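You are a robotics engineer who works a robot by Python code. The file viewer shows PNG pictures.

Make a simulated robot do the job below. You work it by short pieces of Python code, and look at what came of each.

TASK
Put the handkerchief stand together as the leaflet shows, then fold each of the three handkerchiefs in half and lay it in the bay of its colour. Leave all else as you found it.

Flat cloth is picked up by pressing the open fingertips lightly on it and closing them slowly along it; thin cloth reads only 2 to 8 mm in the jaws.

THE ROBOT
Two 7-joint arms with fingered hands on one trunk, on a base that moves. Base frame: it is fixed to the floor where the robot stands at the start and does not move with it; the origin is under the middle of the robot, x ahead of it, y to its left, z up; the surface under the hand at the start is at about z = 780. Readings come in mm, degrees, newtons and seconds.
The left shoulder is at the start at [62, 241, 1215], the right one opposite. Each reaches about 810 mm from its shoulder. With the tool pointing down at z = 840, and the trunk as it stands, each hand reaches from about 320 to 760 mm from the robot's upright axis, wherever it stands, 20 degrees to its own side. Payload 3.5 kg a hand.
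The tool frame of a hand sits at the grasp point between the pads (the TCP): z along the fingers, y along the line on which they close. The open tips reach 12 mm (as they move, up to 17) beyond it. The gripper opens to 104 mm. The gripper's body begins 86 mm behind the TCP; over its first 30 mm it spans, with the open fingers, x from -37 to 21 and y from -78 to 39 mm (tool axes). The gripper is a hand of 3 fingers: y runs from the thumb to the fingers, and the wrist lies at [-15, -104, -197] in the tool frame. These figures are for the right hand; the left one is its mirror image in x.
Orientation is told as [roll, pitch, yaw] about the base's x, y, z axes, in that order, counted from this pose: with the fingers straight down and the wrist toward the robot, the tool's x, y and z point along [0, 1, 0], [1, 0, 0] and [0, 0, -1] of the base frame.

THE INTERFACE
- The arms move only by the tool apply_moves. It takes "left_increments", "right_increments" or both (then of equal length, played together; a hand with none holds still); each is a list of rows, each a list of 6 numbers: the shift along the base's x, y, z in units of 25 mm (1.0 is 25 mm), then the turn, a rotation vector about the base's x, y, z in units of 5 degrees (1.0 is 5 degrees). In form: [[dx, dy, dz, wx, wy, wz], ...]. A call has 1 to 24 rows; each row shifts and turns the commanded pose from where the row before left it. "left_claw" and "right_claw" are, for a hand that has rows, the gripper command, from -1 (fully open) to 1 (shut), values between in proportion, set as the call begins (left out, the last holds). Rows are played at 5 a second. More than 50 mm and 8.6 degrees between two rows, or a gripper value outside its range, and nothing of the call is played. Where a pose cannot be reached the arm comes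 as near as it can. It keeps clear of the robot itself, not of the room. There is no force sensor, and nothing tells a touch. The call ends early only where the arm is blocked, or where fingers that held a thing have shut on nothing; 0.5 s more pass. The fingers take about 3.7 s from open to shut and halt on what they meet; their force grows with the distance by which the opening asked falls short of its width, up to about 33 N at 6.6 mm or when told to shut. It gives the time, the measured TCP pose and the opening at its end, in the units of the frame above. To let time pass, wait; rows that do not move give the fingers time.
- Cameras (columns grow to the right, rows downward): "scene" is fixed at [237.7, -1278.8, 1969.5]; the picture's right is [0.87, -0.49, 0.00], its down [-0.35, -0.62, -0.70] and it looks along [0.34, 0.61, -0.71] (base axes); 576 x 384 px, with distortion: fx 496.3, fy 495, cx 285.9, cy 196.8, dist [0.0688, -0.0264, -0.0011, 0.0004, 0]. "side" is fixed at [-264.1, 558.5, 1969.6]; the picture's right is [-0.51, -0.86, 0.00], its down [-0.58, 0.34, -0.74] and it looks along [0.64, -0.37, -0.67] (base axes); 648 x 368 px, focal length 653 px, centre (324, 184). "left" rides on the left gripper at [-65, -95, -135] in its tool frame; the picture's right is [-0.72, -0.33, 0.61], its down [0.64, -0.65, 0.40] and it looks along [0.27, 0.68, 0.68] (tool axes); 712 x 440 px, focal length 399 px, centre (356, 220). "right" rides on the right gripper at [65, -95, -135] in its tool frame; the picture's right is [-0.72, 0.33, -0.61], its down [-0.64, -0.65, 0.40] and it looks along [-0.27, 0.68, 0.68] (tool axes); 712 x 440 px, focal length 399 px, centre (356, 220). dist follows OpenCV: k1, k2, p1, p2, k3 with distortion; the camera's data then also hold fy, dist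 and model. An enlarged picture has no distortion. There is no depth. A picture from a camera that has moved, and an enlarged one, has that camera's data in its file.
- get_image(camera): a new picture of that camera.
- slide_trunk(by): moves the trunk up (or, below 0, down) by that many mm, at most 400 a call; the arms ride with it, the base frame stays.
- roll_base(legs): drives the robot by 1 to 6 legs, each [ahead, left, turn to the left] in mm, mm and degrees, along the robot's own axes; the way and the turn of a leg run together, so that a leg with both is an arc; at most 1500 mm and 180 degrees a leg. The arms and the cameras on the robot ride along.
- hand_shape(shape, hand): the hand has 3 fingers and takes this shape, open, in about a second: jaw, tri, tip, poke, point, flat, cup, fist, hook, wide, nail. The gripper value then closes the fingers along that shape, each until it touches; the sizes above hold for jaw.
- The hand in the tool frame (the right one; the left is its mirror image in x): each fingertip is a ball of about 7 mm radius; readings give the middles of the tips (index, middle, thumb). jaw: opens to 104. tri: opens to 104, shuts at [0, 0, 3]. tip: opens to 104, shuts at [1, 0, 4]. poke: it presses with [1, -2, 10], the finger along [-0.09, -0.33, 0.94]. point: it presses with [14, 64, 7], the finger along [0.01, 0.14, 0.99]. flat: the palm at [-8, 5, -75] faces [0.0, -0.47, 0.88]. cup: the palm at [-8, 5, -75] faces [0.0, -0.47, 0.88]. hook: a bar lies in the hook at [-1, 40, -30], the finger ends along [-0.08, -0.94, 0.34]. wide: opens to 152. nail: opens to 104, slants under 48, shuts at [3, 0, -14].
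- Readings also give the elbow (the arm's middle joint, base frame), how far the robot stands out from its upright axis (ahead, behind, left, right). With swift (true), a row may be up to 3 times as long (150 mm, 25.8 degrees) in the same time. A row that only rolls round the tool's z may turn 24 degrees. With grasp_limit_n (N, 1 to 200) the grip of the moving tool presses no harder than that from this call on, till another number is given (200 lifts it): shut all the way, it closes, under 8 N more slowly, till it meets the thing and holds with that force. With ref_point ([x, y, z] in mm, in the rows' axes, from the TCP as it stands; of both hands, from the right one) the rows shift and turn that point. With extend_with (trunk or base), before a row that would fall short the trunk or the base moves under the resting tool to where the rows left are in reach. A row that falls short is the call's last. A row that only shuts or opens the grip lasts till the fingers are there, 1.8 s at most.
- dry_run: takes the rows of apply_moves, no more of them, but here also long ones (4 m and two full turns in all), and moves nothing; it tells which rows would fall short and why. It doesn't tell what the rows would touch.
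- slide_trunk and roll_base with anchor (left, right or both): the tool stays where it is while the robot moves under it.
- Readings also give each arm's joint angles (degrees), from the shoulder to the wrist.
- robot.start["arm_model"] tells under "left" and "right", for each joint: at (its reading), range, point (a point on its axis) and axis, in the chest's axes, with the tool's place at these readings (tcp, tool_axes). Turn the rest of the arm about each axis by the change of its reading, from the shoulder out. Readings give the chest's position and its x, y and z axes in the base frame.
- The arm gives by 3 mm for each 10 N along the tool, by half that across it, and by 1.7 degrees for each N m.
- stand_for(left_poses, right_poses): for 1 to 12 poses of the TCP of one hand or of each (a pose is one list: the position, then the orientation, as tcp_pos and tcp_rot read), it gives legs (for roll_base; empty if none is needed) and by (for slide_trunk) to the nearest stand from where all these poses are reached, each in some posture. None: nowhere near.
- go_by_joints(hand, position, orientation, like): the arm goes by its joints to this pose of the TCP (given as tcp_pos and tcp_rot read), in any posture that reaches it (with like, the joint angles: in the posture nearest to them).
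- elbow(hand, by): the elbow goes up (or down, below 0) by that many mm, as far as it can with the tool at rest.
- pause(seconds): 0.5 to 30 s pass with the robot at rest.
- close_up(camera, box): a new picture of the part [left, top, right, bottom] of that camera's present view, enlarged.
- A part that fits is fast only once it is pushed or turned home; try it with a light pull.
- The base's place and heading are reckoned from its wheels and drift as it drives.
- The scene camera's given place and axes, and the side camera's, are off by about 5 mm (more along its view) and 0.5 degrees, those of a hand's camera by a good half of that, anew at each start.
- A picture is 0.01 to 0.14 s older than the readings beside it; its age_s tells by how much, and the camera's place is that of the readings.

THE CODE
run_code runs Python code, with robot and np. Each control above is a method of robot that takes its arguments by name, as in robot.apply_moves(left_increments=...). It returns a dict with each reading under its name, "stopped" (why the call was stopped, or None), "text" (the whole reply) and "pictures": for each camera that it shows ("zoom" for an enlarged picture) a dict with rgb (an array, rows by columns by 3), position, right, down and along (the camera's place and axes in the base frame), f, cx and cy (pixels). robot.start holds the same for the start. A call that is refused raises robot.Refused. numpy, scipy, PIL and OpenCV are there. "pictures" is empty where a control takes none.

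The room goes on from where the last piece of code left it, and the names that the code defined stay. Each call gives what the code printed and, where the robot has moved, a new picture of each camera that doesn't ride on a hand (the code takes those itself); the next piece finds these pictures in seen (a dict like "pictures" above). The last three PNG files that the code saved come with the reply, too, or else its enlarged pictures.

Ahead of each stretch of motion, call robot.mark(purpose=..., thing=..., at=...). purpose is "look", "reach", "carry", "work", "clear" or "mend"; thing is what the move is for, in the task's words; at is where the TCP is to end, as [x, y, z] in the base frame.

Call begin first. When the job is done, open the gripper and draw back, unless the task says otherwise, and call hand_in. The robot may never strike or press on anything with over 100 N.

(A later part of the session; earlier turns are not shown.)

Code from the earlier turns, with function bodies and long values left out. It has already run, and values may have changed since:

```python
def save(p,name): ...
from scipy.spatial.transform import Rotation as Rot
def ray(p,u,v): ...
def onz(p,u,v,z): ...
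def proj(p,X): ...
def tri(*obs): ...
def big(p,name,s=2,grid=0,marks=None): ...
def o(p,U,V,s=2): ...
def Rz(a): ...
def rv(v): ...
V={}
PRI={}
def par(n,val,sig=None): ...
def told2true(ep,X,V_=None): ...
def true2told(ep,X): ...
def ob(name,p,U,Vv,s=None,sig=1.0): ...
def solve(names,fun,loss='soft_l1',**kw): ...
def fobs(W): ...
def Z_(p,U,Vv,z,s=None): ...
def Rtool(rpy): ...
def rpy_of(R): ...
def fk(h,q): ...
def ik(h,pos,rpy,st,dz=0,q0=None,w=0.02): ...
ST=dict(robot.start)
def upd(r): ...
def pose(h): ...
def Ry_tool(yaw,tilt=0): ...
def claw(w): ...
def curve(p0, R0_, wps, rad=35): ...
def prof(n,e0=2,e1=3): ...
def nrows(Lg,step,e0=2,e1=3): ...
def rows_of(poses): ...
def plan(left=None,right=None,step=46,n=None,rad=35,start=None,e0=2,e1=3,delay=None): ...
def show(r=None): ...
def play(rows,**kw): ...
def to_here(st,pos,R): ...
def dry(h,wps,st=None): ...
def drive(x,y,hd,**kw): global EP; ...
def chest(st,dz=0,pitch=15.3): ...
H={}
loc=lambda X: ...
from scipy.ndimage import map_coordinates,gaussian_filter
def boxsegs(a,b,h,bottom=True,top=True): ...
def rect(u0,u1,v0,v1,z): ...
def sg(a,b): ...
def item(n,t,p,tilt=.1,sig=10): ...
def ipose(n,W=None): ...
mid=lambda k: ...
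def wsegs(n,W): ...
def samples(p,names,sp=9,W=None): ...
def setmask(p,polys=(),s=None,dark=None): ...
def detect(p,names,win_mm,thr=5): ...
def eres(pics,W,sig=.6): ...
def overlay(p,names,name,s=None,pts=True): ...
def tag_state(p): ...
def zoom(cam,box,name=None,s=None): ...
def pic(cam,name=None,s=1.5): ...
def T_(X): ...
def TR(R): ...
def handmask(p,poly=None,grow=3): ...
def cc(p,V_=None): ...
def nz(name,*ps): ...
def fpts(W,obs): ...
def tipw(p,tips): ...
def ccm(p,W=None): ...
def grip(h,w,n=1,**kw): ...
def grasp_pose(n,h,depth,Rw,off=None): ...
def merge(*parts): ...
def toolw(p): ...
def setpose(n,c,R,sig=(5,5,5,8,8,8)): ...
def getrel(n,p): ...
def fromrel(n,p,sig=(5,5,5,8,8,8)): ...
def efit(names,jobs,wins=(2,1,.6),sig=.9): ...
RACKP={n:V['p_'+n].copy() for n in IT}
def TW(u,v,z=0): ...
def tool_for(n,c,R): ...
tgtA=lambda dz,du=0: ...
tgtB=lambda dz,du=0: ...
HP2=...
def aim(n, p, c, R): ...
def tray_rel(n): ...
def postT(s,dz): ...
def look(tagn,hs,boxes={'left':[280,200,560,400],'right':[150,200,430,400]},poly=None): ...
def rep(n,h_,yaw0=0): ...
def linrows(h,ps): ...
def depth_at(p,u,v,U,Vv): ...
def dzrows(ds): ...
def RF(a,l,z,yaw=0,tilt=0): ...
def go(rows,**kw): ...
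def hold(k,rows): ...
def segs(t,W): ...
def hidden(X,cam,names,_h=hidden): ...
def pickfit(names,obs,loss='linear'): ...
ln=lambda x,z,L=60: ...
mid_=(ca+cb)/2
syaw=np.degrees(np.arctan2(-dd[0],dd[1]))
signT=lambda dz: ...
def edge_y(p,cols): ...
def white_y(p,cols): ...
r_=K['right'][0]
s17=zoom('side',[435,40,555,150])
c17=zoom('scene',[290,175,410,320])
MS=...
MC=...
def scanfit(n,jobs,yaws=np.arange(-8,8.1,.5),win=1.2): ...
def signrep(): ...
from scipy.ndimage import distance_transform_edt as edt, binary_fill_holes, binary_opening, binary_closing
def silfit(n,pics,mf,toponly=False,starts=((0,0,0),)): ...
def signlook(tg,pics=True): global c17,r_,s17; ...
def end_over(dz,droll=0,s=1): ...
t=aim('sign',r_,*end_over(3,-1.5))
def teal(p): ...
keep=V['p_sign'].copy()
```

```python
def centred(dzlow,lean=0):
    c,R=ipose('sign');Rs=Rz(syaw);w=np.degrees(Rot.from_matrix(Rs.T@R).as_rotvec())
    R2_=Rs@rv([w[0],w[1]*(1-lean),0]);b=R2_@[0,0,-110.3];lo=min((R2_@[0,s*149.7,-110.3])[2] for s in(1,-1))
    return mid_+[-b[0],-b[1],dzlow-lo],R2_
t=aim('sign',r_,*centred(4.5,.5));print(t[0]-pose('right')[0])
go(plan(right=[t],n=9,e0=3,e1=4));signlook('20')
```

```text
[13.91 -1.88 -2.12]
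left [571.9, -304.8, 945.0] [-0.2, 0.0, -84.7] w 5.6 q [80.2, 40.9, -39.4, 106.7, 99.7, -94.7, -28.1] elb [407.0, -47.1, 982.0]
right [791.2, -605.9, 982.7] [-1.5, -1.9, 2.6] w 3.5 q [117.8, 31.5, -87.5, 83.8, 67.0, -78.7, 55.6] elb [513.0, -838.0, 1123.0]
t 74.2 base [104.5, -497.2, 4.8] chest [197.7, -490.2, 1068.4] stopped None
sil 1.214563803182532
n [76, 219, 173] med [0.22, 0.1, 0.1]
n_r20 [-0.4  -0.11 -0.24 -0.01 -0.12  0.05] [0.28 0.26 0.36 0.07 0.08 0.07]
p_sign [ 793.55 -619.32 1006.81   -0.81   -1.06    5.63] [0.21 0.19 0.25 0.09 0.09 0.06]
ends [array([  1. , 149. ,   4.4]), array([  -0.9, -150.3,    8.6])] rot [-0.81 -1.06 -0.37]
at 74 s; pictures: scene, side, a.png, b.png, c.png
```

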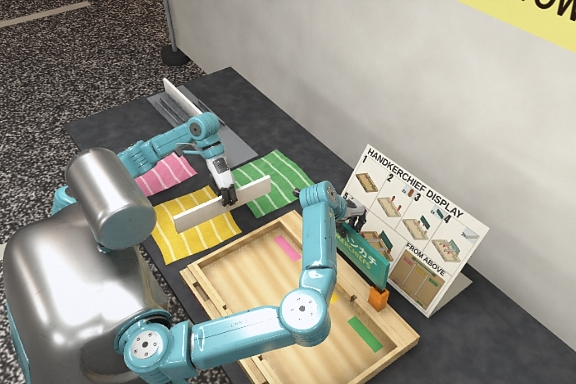

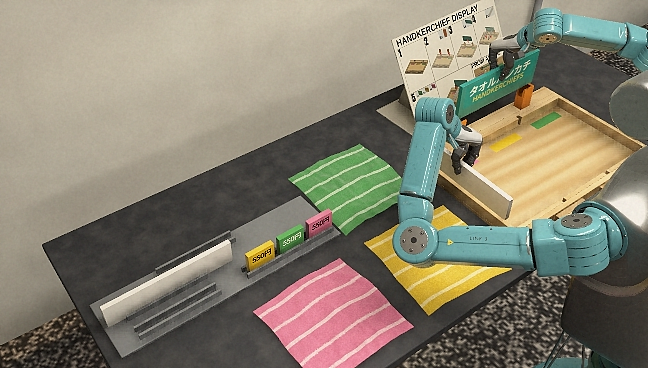

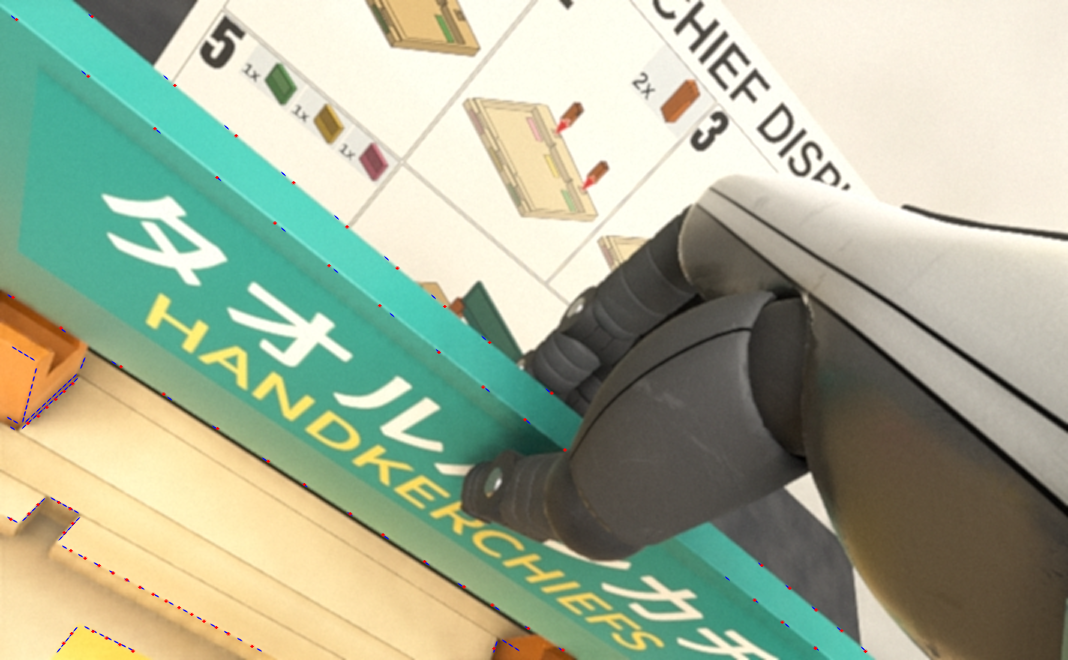

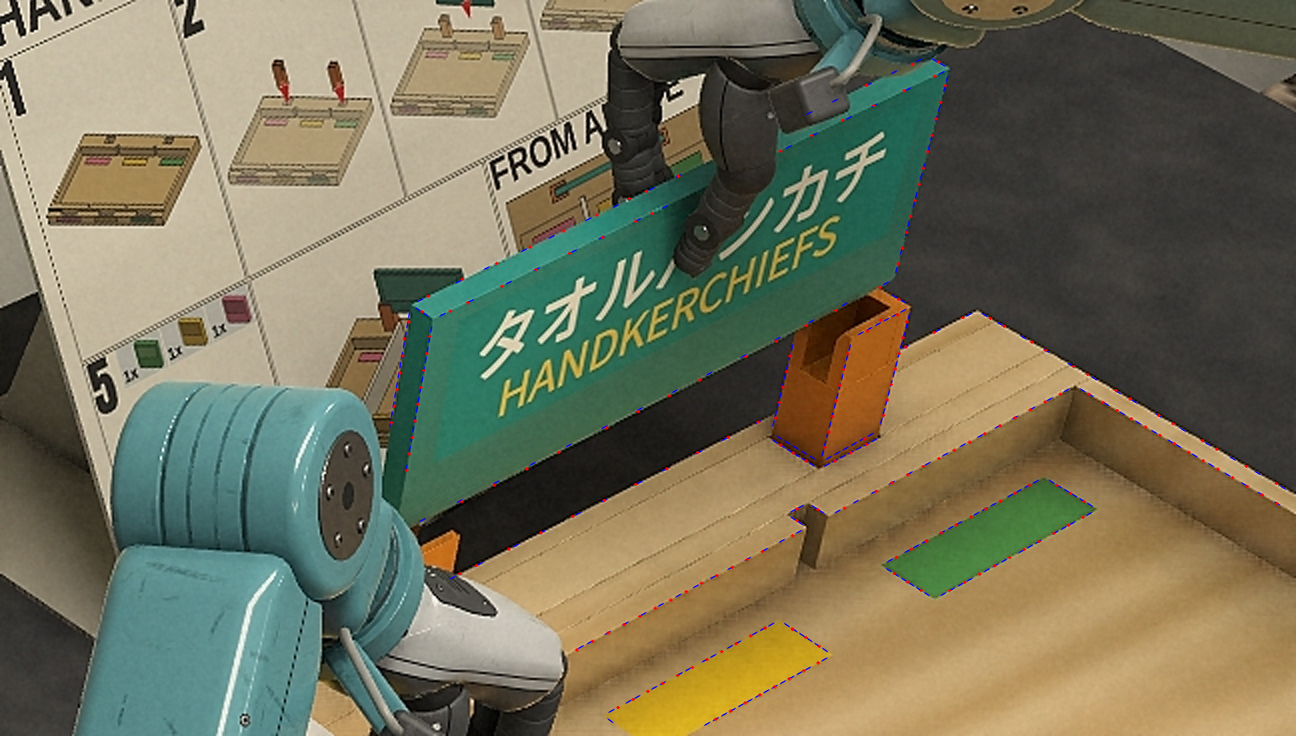

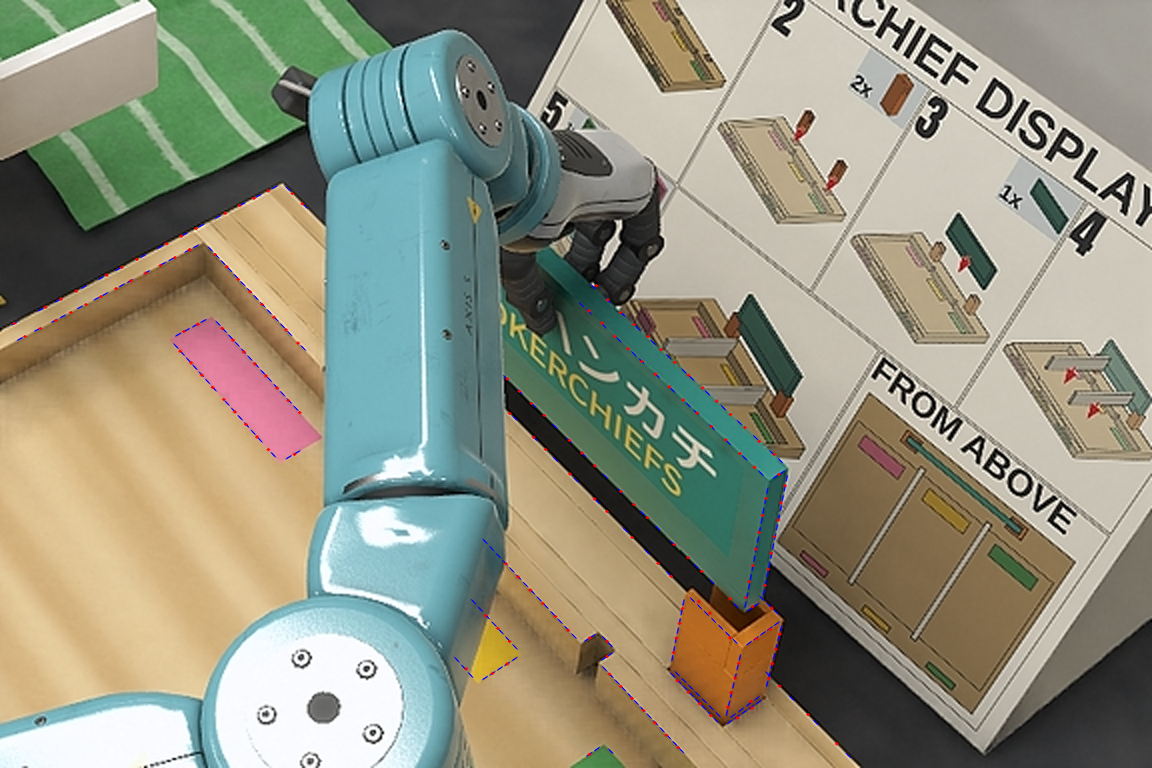

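```python
pA0=RACKP['A'];q=cc(H['l3z']);zs=np.arange(-40,-15,.1)
uv=proj(q,[pA0[:3]+Rz(pA0[5])@[-13.9,-19.8,z] for z in zs]);sd_=zs[np.argmin(np.linalg.norm(uv-(530/1.5,385/1.5),axis=1))];print('slot depth',sd_)
robot.mark(purpose='work',thing='sign',at=(pose('right')[0]-[0,0,36]).tolist())
z0=ST['right_tcp_pos'][2];tot=6.5-sd_+1
rw=dzrows([-3,-4,-4,-5,-6,-6,-(tot-28)*.6,-(tot-28)*.4])
for k in range(3): rw[k][1]=.2/25
for k in range(3,7): rw[k][0]=.4/25;rw[k][1]=-.2/25
play({'right_increments':rw});show();print('went',z0-ST['right_tcp_pos'][2],'of',tot);CMDZ=z0-tot
signlook('21')
```

```text
slot depth -27.599999999999824
left [571.3, -304.8, 945.1] [-0.2, 0.0, -84.7] w 5.6 q [80.1, 40.9, -39.4, 106.7, 99.7, -94.7, -28.1] elb [407.0, -47.1, 982.0]
right [792.6, -606.2, 951.8] [-1.4, -2.1, 3.0] w 3.8 q [115.6, 32.4, -90.1, 85.6, 65.0, -75.0, 57.7] elb [513.0, -843.0, 1112.0]
t 76.3 base [104.5, -497.1, 4.8] chest [197.0, -490.2, 1068.6] stopped None
went 30.90000000000009 of 35.099999999999824
sil 1.2685758187529292
n [76, 203, 162] med [0.16, 0.09, 0.11]
n_r21 [ 0.08 -0.19 -0.3  -0.06 -0.05  0.01] [0.22 0.24 0.31 0.08 0.07 0.07]
p_sign [ 795.51 -619.36  976.71   -1.81   -0.33    6.  ] [0.22 0.21 0.28 0.11 0.1  0.07]
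ends [array([  0.6, 146.8, -28.3]), array([   0.6, -152.5,  -18.8])] rot [-1.81 -0.33  0.01]
at 76 s; pictures: scene, side, a.png, b.png, c.png
```

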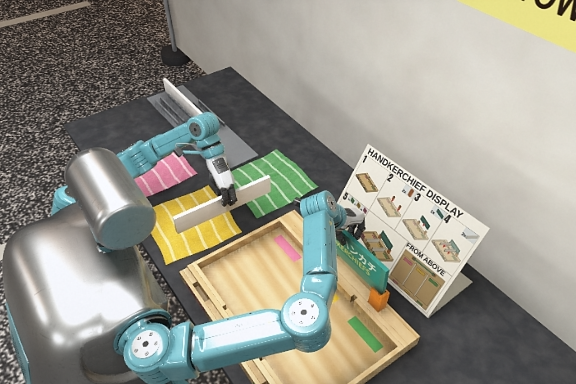

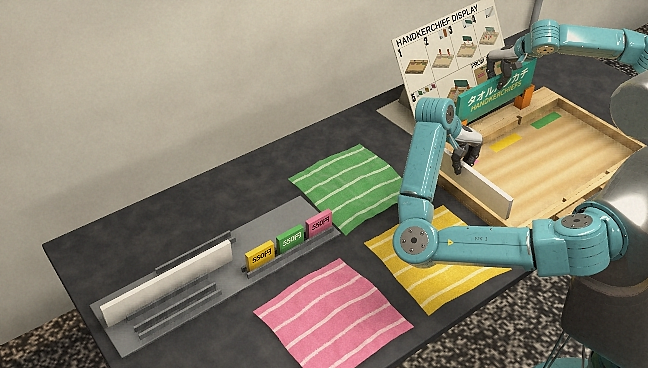

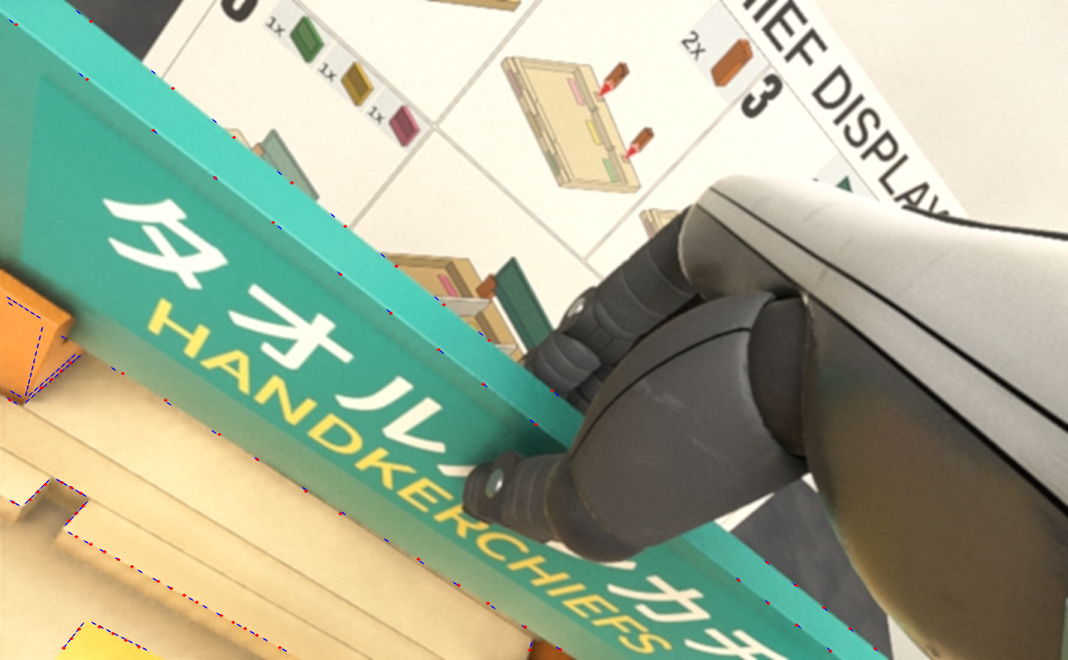

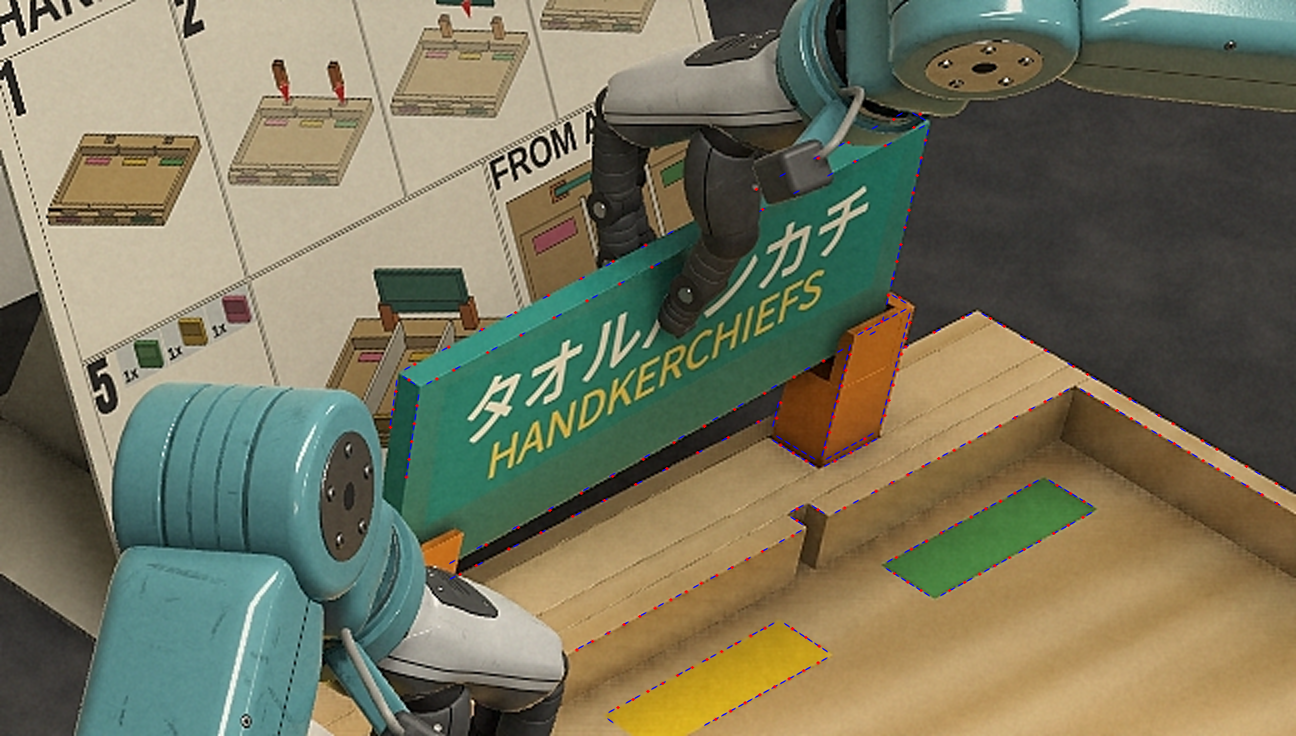

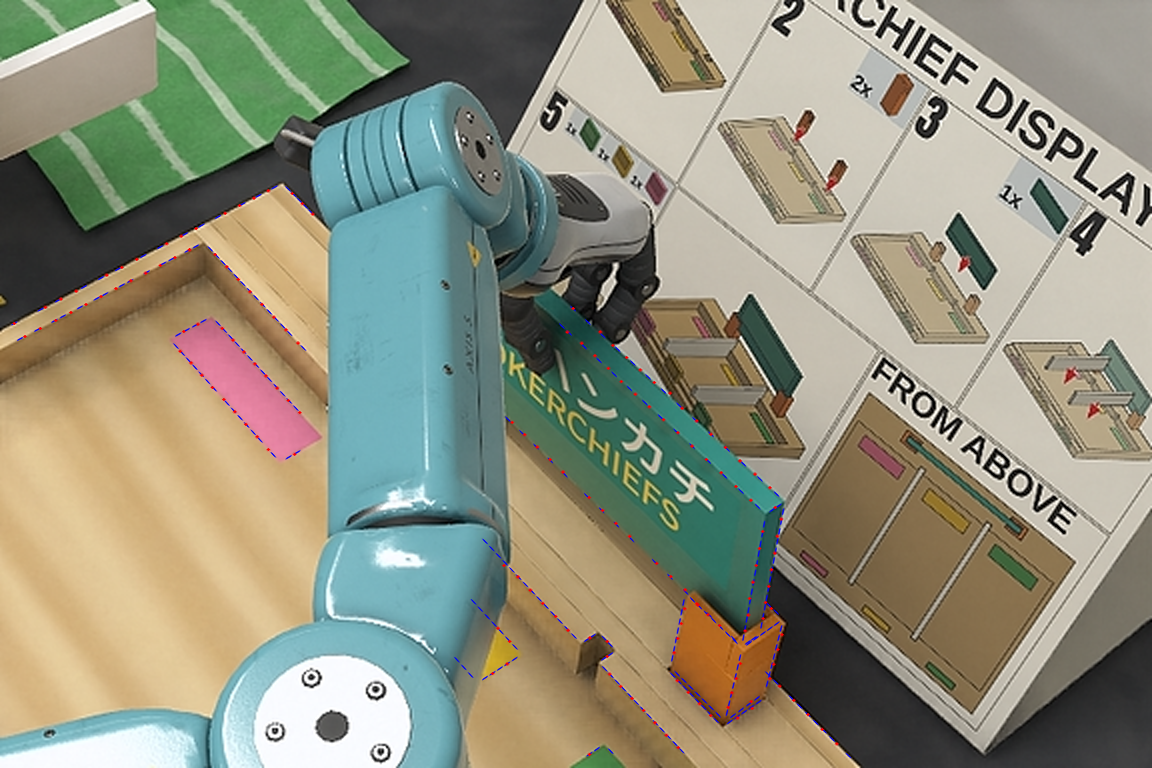

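```python
z0=ST['right_tcp_pos'][2]
rw=dzrows([0,-2.5,-2.5,-2.5,-2])
for k in range(4): rw[k][3:]=(Rz(syaw)@[.45,0,0]/5).tolist()
play({'right_increments':rw},grasp_limit_n=26);show();CMDZ-=9.5;print('went',z0-ST['right_tcp_pos'][2],'over',ST['right_tcp_pos'][2]-CMDZ,ST['right_fingertips'])
signlook('22')
```

```text
left [570.9, -305.2, 945.5] [-0.2, 0.0, -84.7] w 5.9 q [80.1, 40.9, -39.5, 106.7, 99.7, -94.7, -28.1] elb [407.0, -47.1, 982.0]
right [793.2, -608.7, 946.2] [0.0, -2.2, 2.6] w 1.8 q [114.5, 33.3, -89.7, 86.0, 64.7, -73.9, 58.3] elb [512.0, -847.0, 1106.0]
t 77.8 base [104.5, -497.2, 4.8] chest [196.3, -490.6, 1068.8] stopped None
went 5.599999999999909 over 8.099999999999795 [[6.3, 4.8, 3.7], [-11.0, 6.8, 4.0], [-0.6, -14.7, 3.2]]
sil 1.353237620627184
n [78, 202, 162] med [0.22, 0.09, 0.12]
n_r22 [-0.03 -0.12 -0.35 -0.04 -0.07 -0.  ] [0.23 0.23 0.32 0.08 0.08 0.07]
p_sign [ 796.14 -622.3   971.39    0.05   -0.2     5.98] [0.22 0.21 0.27 0.1  0.1  0.07]
ends [array([  0.7, 147.5, -28.8]), array([   0.6, -151.9,  -29.1])] rot [ 0.05 -0.2  -0.02]
at 78 s; pictures: scene, side, a.png, b.png, c.png
```

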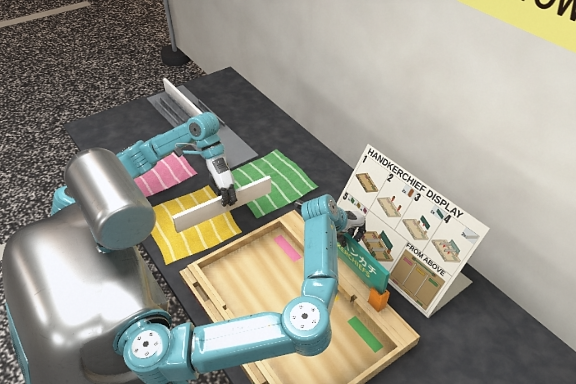

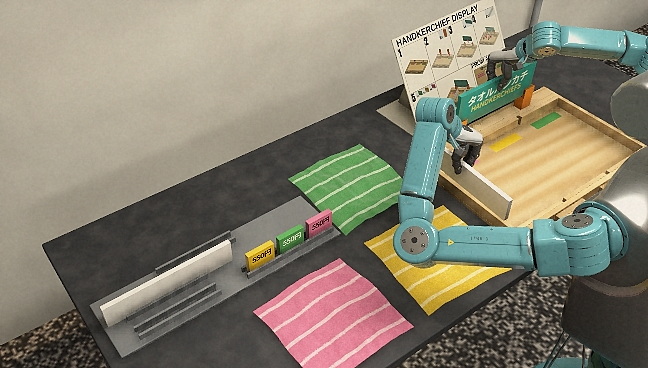

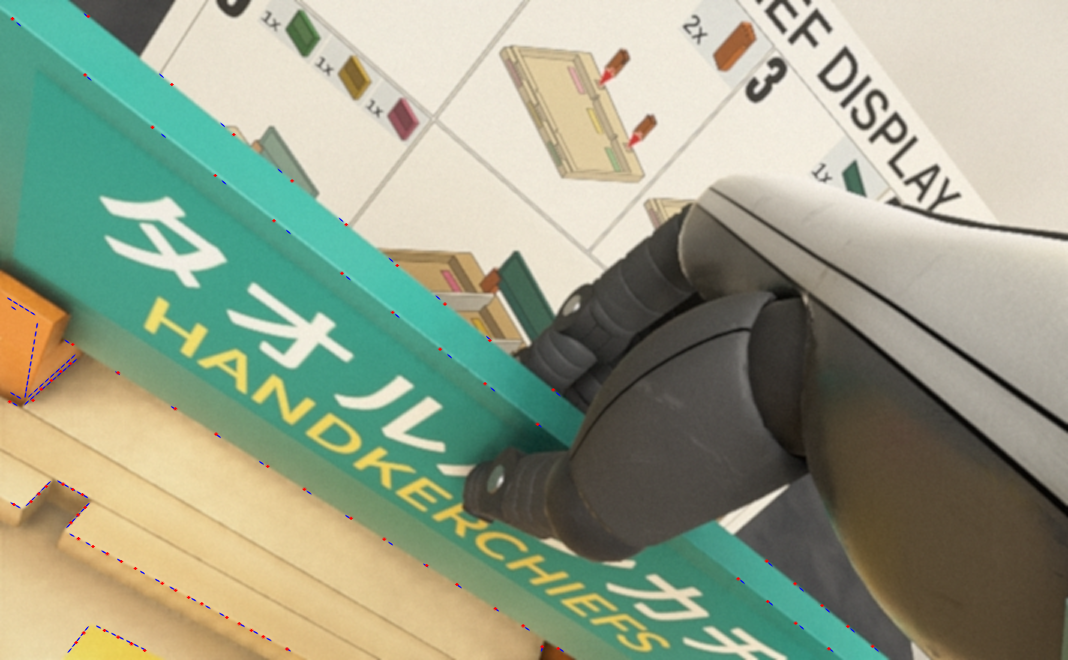

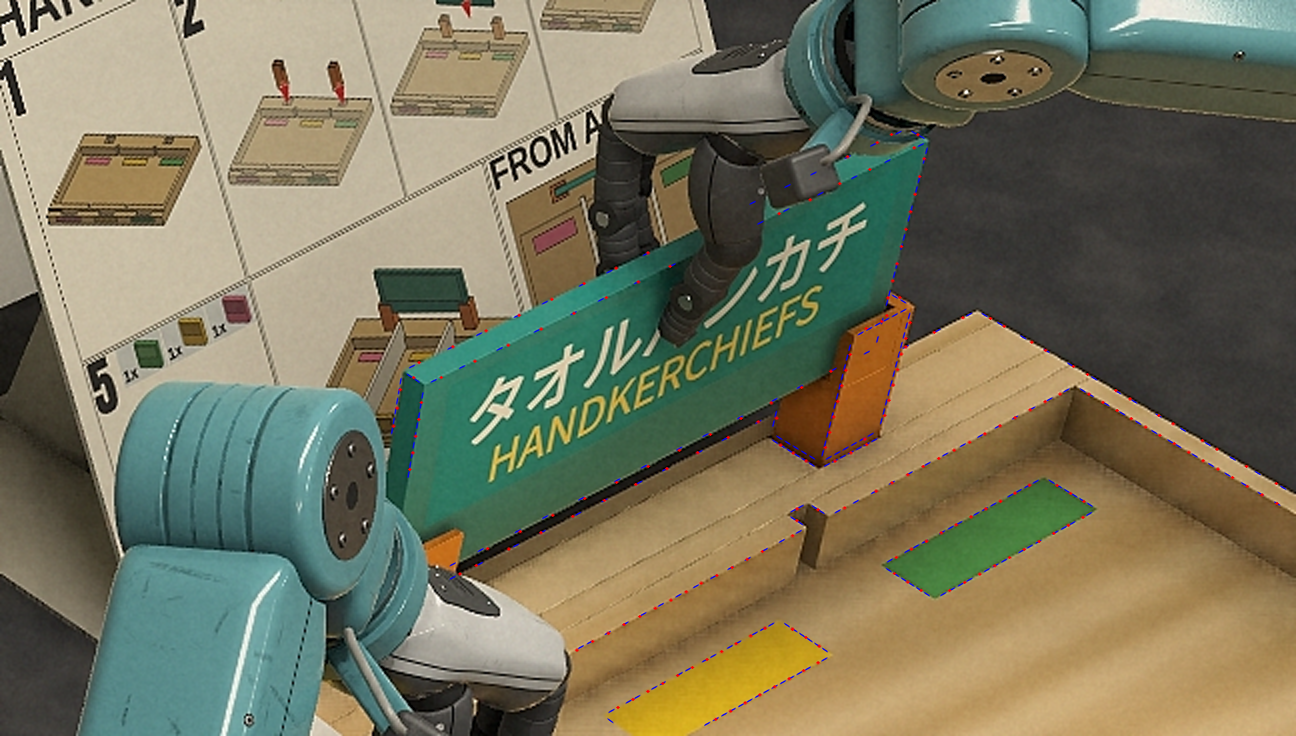

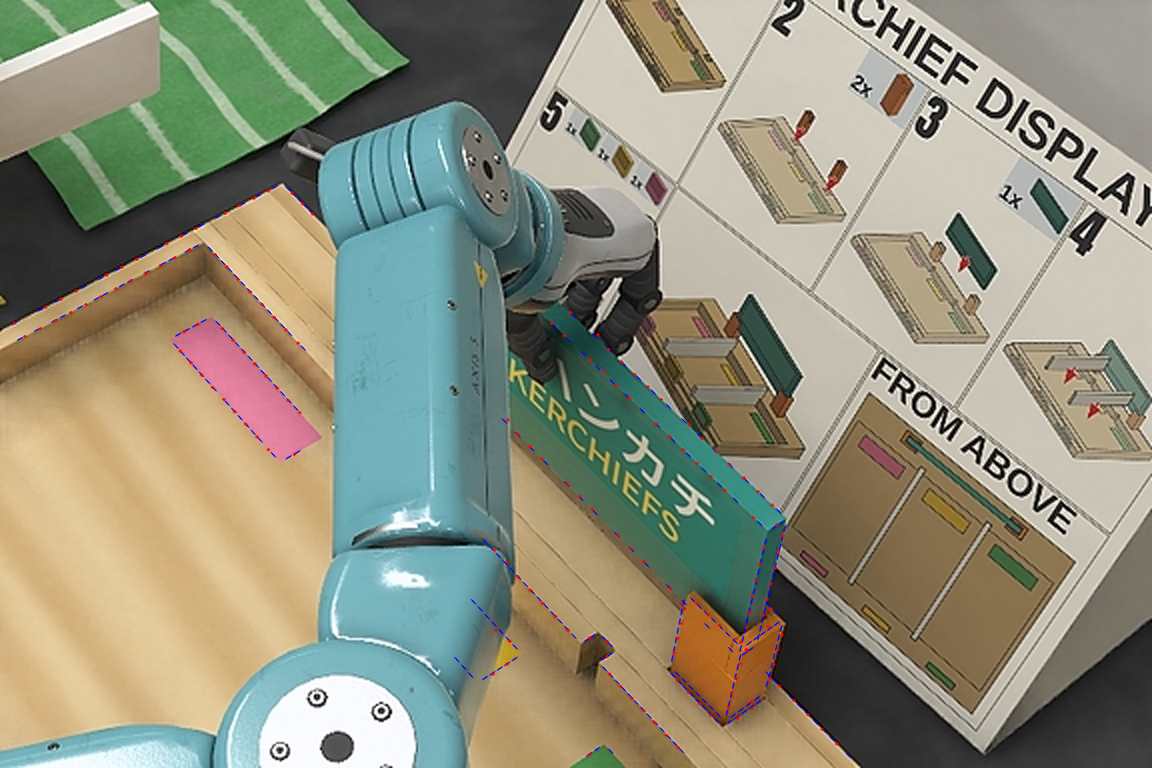

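```python
def pull(h,cmdz,side=(0,0),extra=3,lim=14):
    z=ST[h+'_tcp_pos'][2];u=z-cmdz+extra
    rw=dzrows([u*.5,u*.35,u*.15]);rw[0][0]=side[0]/25;rw[0][1]=side[1]/25
    play({h+'_increments':rw},grasp_limit_n=lim);print('rose',round(ST[h+'_tcp_pos'][2]-z,1),'of',extra)
pull('right',CMDZ,(0,1.));show();signlook('23',False)
```

```text
rose 3.8 of 3
left [571.7, -305.1, 945.4] [-0.2, 0.0, -84.7] w 5.9 q [80.2, 40.9, -39.4, 106.7, 99.7, -94.7, -28.1] elb [407.0, -47.1, 982.0]
right [792.7, -607.3, 950.0] [-0.1, -1.7, 2.6] w 2.8 q [114.9, 33.0, -89.3, 85.6, 65.4, -74.7, 57.8] elb [512.0, -846.0, 1109.0]
t 78.8 base [104.5, -497.2, 4.8] chest [197.4, -490.4, 1068.5] stopped None
sil 1.3203749907173927
n [79, 206, 158] med [0.18, 0.1, 0.11]
n_r23 [-0.07  0.02 -0.06 -0.01 -0.06  0.1 ] [0.21 0.22 0.3  0.08 0.07 0.08]
p_sign [ 795.02 -618.24  974.56   -1.35   -0.47    6.03] [0.24 0.22 0.29 0.11 0.1  0.07]
ends [array([  0.5, 148.9, -29.3]), array([   0.6, -150.4,  -22.2])] rot [-1.35 -0.47  0.03]
at 79 s; pictures: scene, side, 244_zoom.png, 245_zoom.png, 246_zoom.png
```

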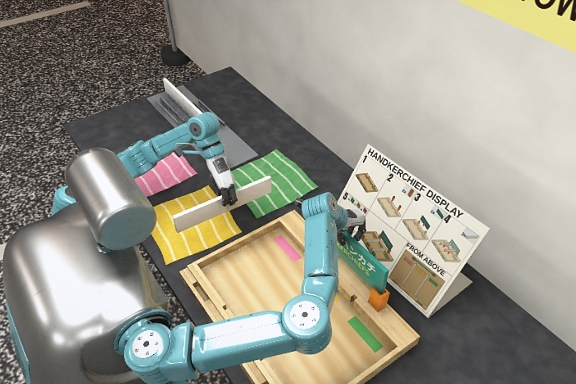

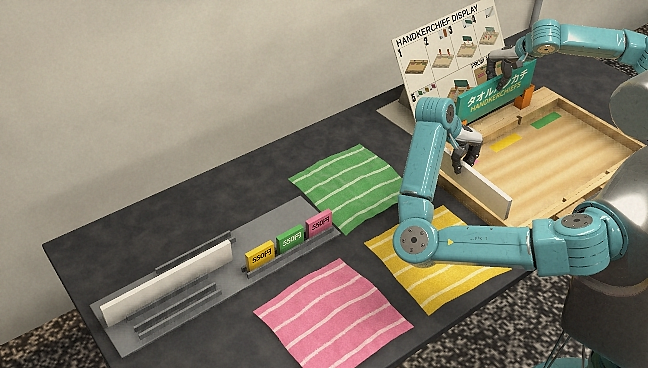

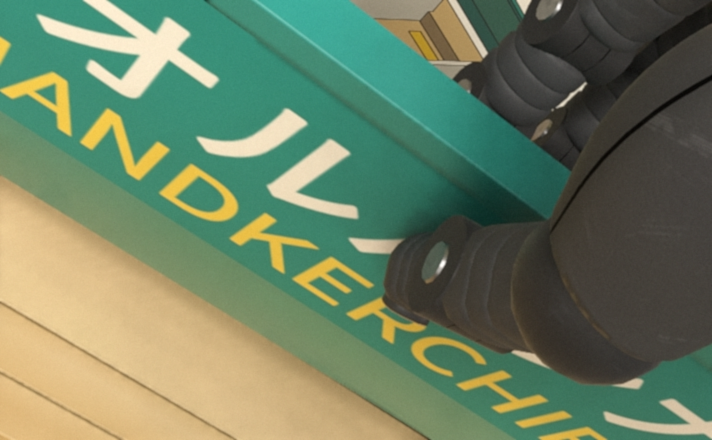

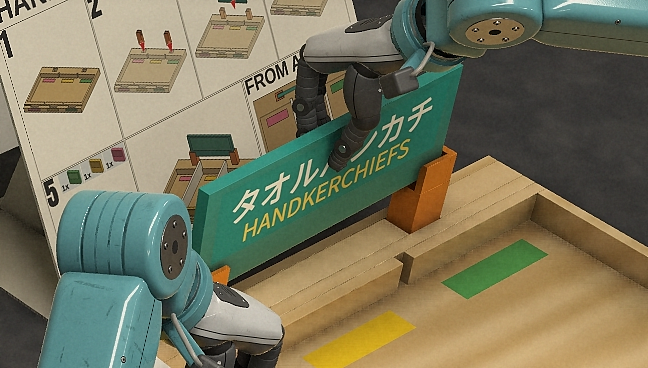

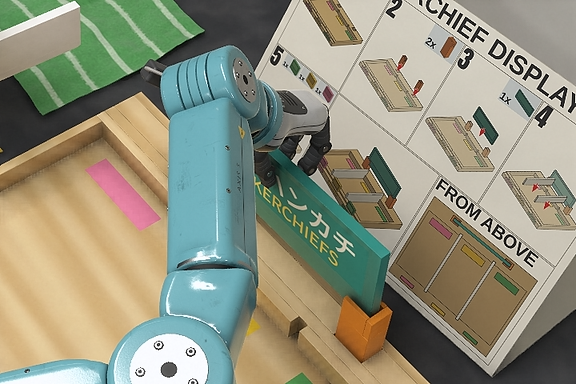

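```python
ra=zoom('right',[0,150,150,300],'a.png');ra['nz']='n_r23'
sa=zoom('side',[445,85,505,135],'b.png')
cb_=zoom('scene',[350,265,410,320],'c.png')
overlay(ra,['A','sign','tray'],'a.png');overlay(sa,['A','sign'],'b.png');overlay(cb_,['B','sign'],'c.png')
```

```text
at 79 s; pictures: a.png, b.png, c.png
```

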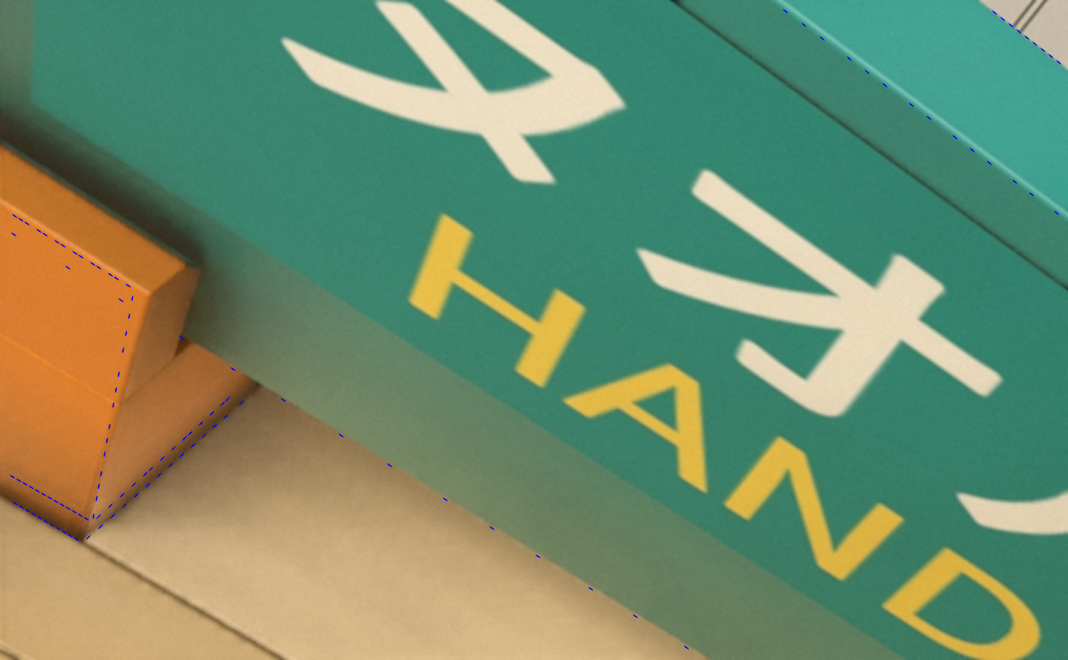

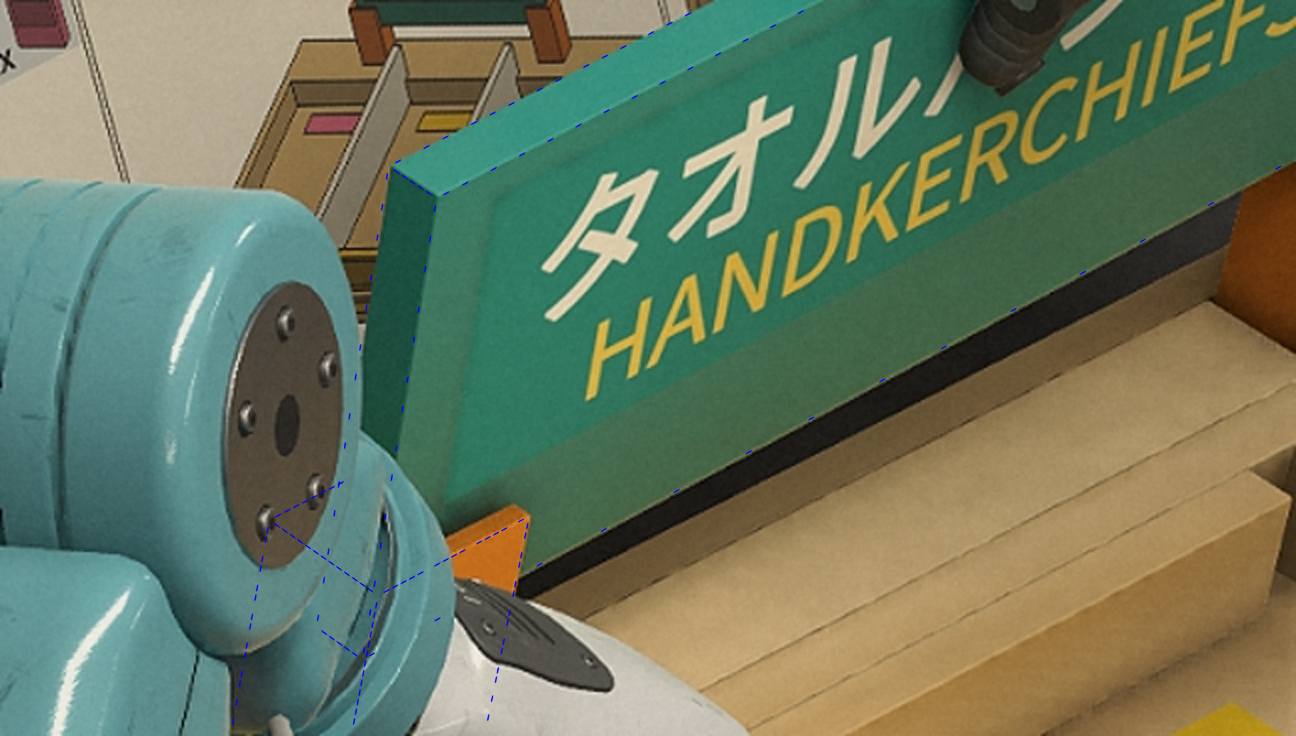

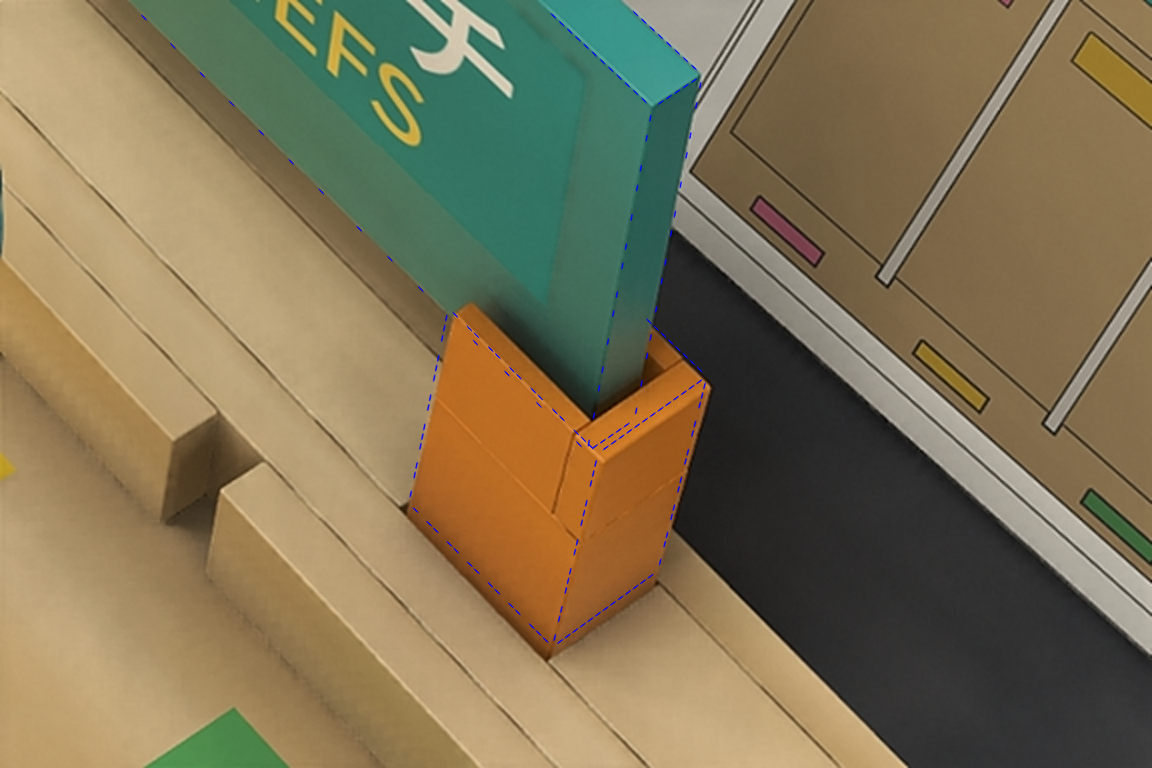

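```python
z0=ST['right_tcp_pos'][2]
robot.mark(purpose='work',thing='sign',at=(pose('right')[0]-[0,0,4]).tolist())
play({'right_increments':dzrows([3,5,4,2])});show();print('rose',ST['right_tcp_pos'][2]-z0,'of 14')
signlook('24')
sd=efit(['p_B'],[(s17,['B','sign']),(c17,['B','sign'])],(2,1.2));rep('B',98.5,180)
```

```text
left [572.0, -304.6, 945.2] [-0.2, 0.0, -84.7] w 5.6 q [80.2, 40.9, -39.4, 106.7, 99.7, -94.7, -28.1] elb [407.0, -47.1, 982.0]
right [792.3, -604.7, 962.6] [-0.2, -1.7, 2.8] w 3.5 q [115.9, 32.5, -88.4, 84.9, 66.3, -75.9, 56.9] elb [513.0, -843.0, 1114.0]
t 80.0 base [104.5, -497.1, 4.8] chest [197.8, -490.0, 1068.5] stopped None
rose 12.600000000000023 of 14
sil 1.208639717638381
n [78, 204, 168] med [0.2, 0.1, 0.11]
n_r24 [ 0.07 -0.22 -0.35 -0.04 -0.06  0.  ] [0.24 0.25 0.36 0.08 0.07 0.07]
p_sign [ 794.82 -612.67  986.36   -5.47   -1.      6.3 ] [0.24 0.21 0.3  0.12 0.1  0.08]
ends [array([  1.3, 145.9, -27.7]), array([   2.6, -152.2,    0.8])] rot [-5.47 -1.01  0.31]
n [82, 72] med [0.21, 0.13]
p_B [ 810.18 -759.42  889.18   -0.75   -0.26 -173.67] [0.31 0.35 0.42 0.57 0.47 0.57]
B top [   0.35 -140.41   68.05] bottom [  -0.11 -139.12  -30.44] rot [0.75 0.27 0.57]
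at 80 s; pictures: scene, side, a.png, b.png, c.png
```

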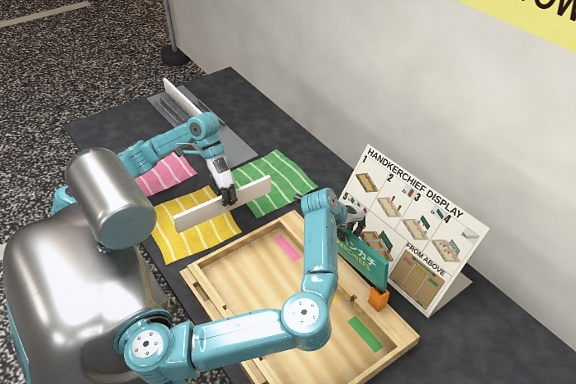

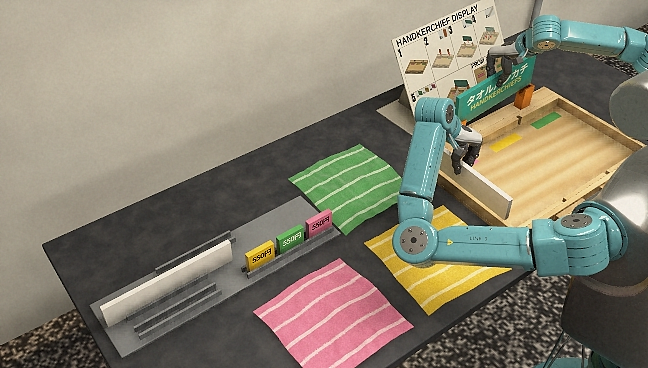

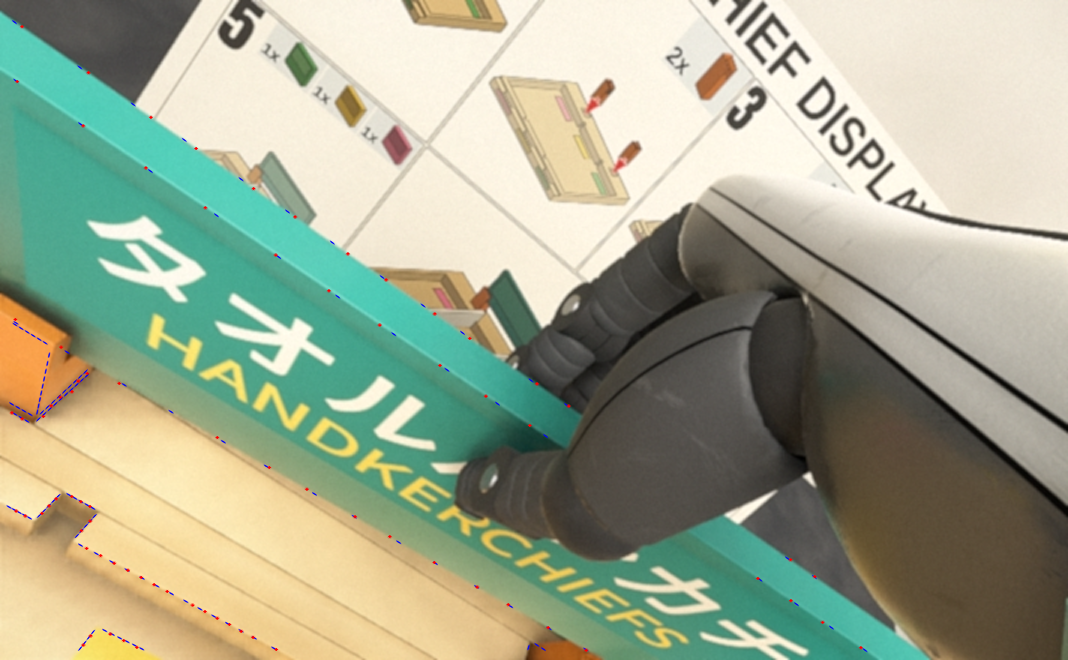

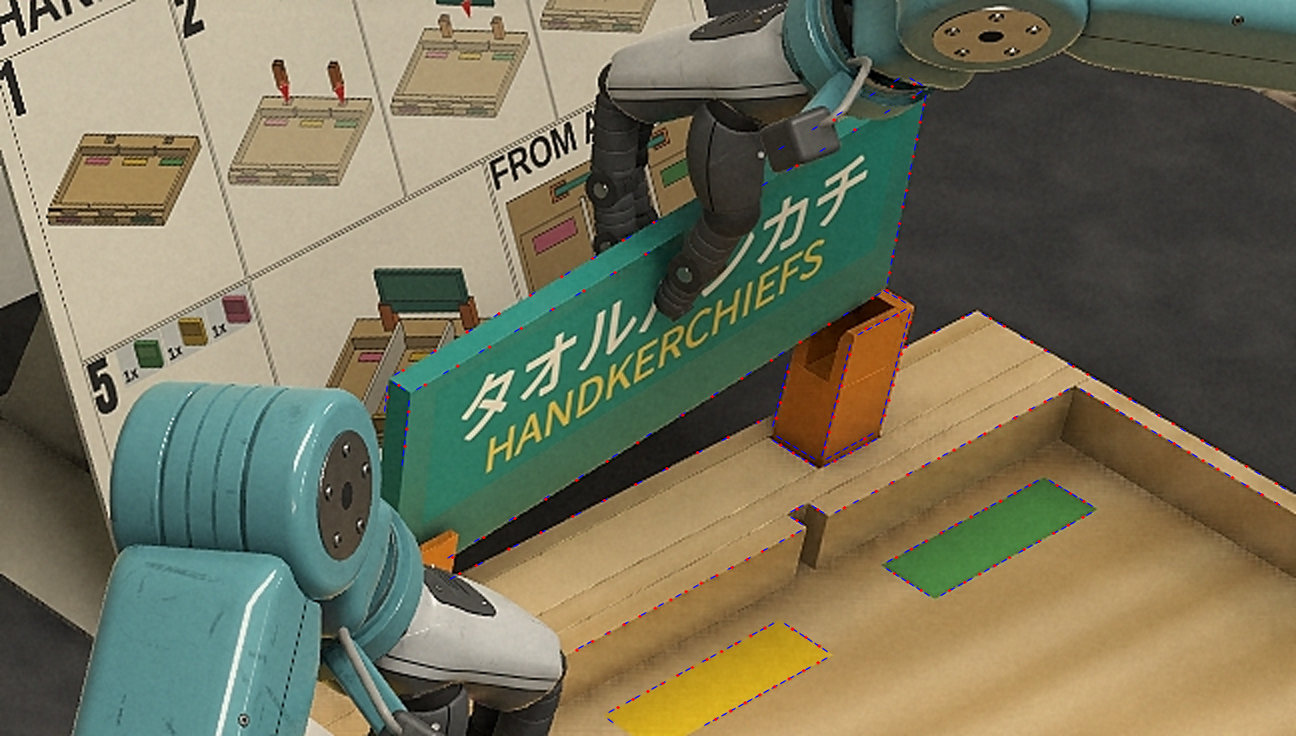

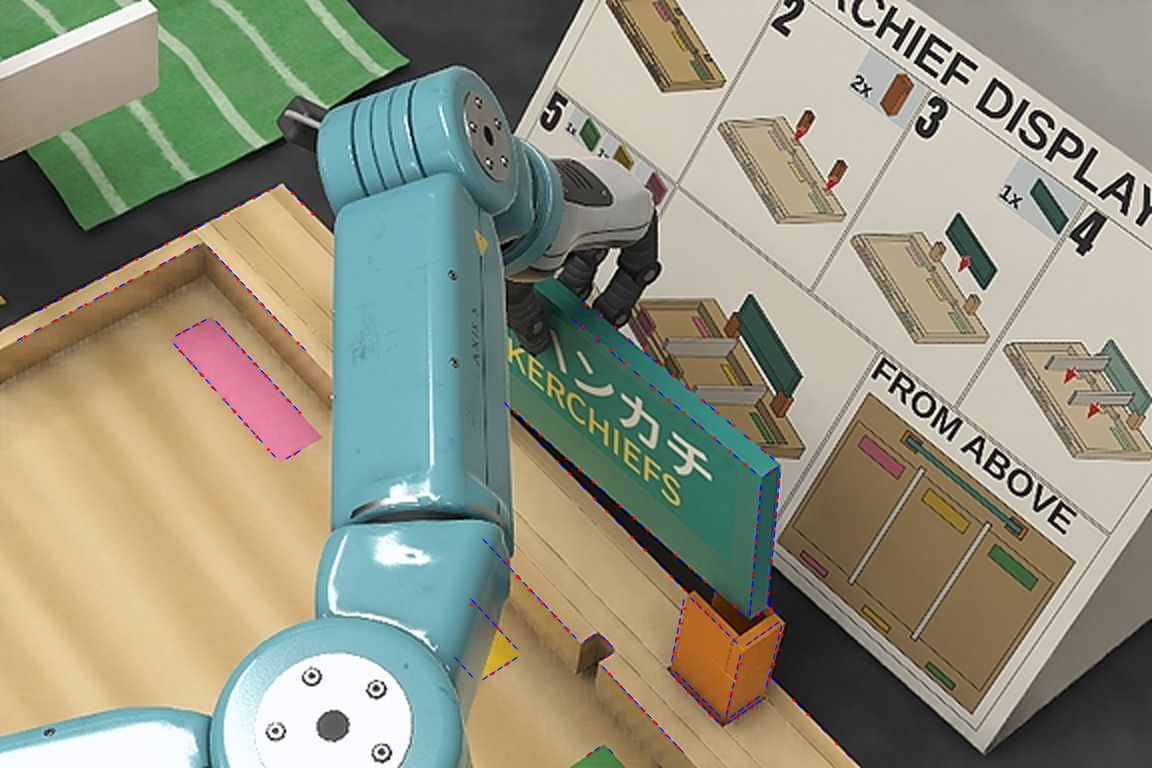

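```python
print(ST['time_s'],ST['right_tcp_pos'],ST['right_fingertips'])
CMDZ=946.2+3+14
rw=dzrows([-2,-3,-3,-2]);rw[0][0]=-.8/25;rw[2][1]=-.5/25;rw[3][1]=-.5/25
play({'right_increments':rw});CMDZ-=10;show();print('over',ST['right_tcp_pos'][2]-CMDZ,ST['right_fingertips'])
signlook('25')
```

```text
80.0 [792.3, -604.7, 962.6] [[6.9, 5.8, 4.3], [-11.4, 7.4, 4.0], [0.4, -14.5, 3.5]]
left [571.4, -304.8, 945.3] [-0.2, 0.0, -84.7] w 5.6 q [80.1, 40.9, -39.4, 106.7, 99.7, -94.7, -28.1] elb [407.0, -47.1, 982.0]
right [791.3, -605.7, 957.9] [0.0, -2.0, 2.9] w 3.8 q [115.2, 33.0, -88.5, 85.8, 65.6, -75.3, 57.5] elb [512.0, -846.0, 1111.0]
t 81.0 base [104.5, -497.2, 4.8] chest [196.9, -490.1, 1068.7] stopped None
over 4.699999999999932 [[6.2, 6.2, 3.5], [-11.4, 7.4, 4.0], [-0.6, -15.1, 3.5]]
sil 1.1986185966327243
n [81, 201, 172] med [0.19, 0.09, 0.11]
n_r25 [ 0.13  0.06 -0.1  -0.01 -0.04  0.05] [0.22 0.24 0.31 0.08 0.07 0.07]
p_sign [ 794.45 -615.76  981.71   -4.38   -1.7     5.74] [0.29 0.23 0.34 0.13 0.1  0.09]
ends [array([  3.4, 145.2, -29.7]), array([   1.7, -153.4,   -6.8])] rot [-4.38 -1.69 -0.26]
at 81 s; pictures: scene, side, a.png, b.png, c.png
```

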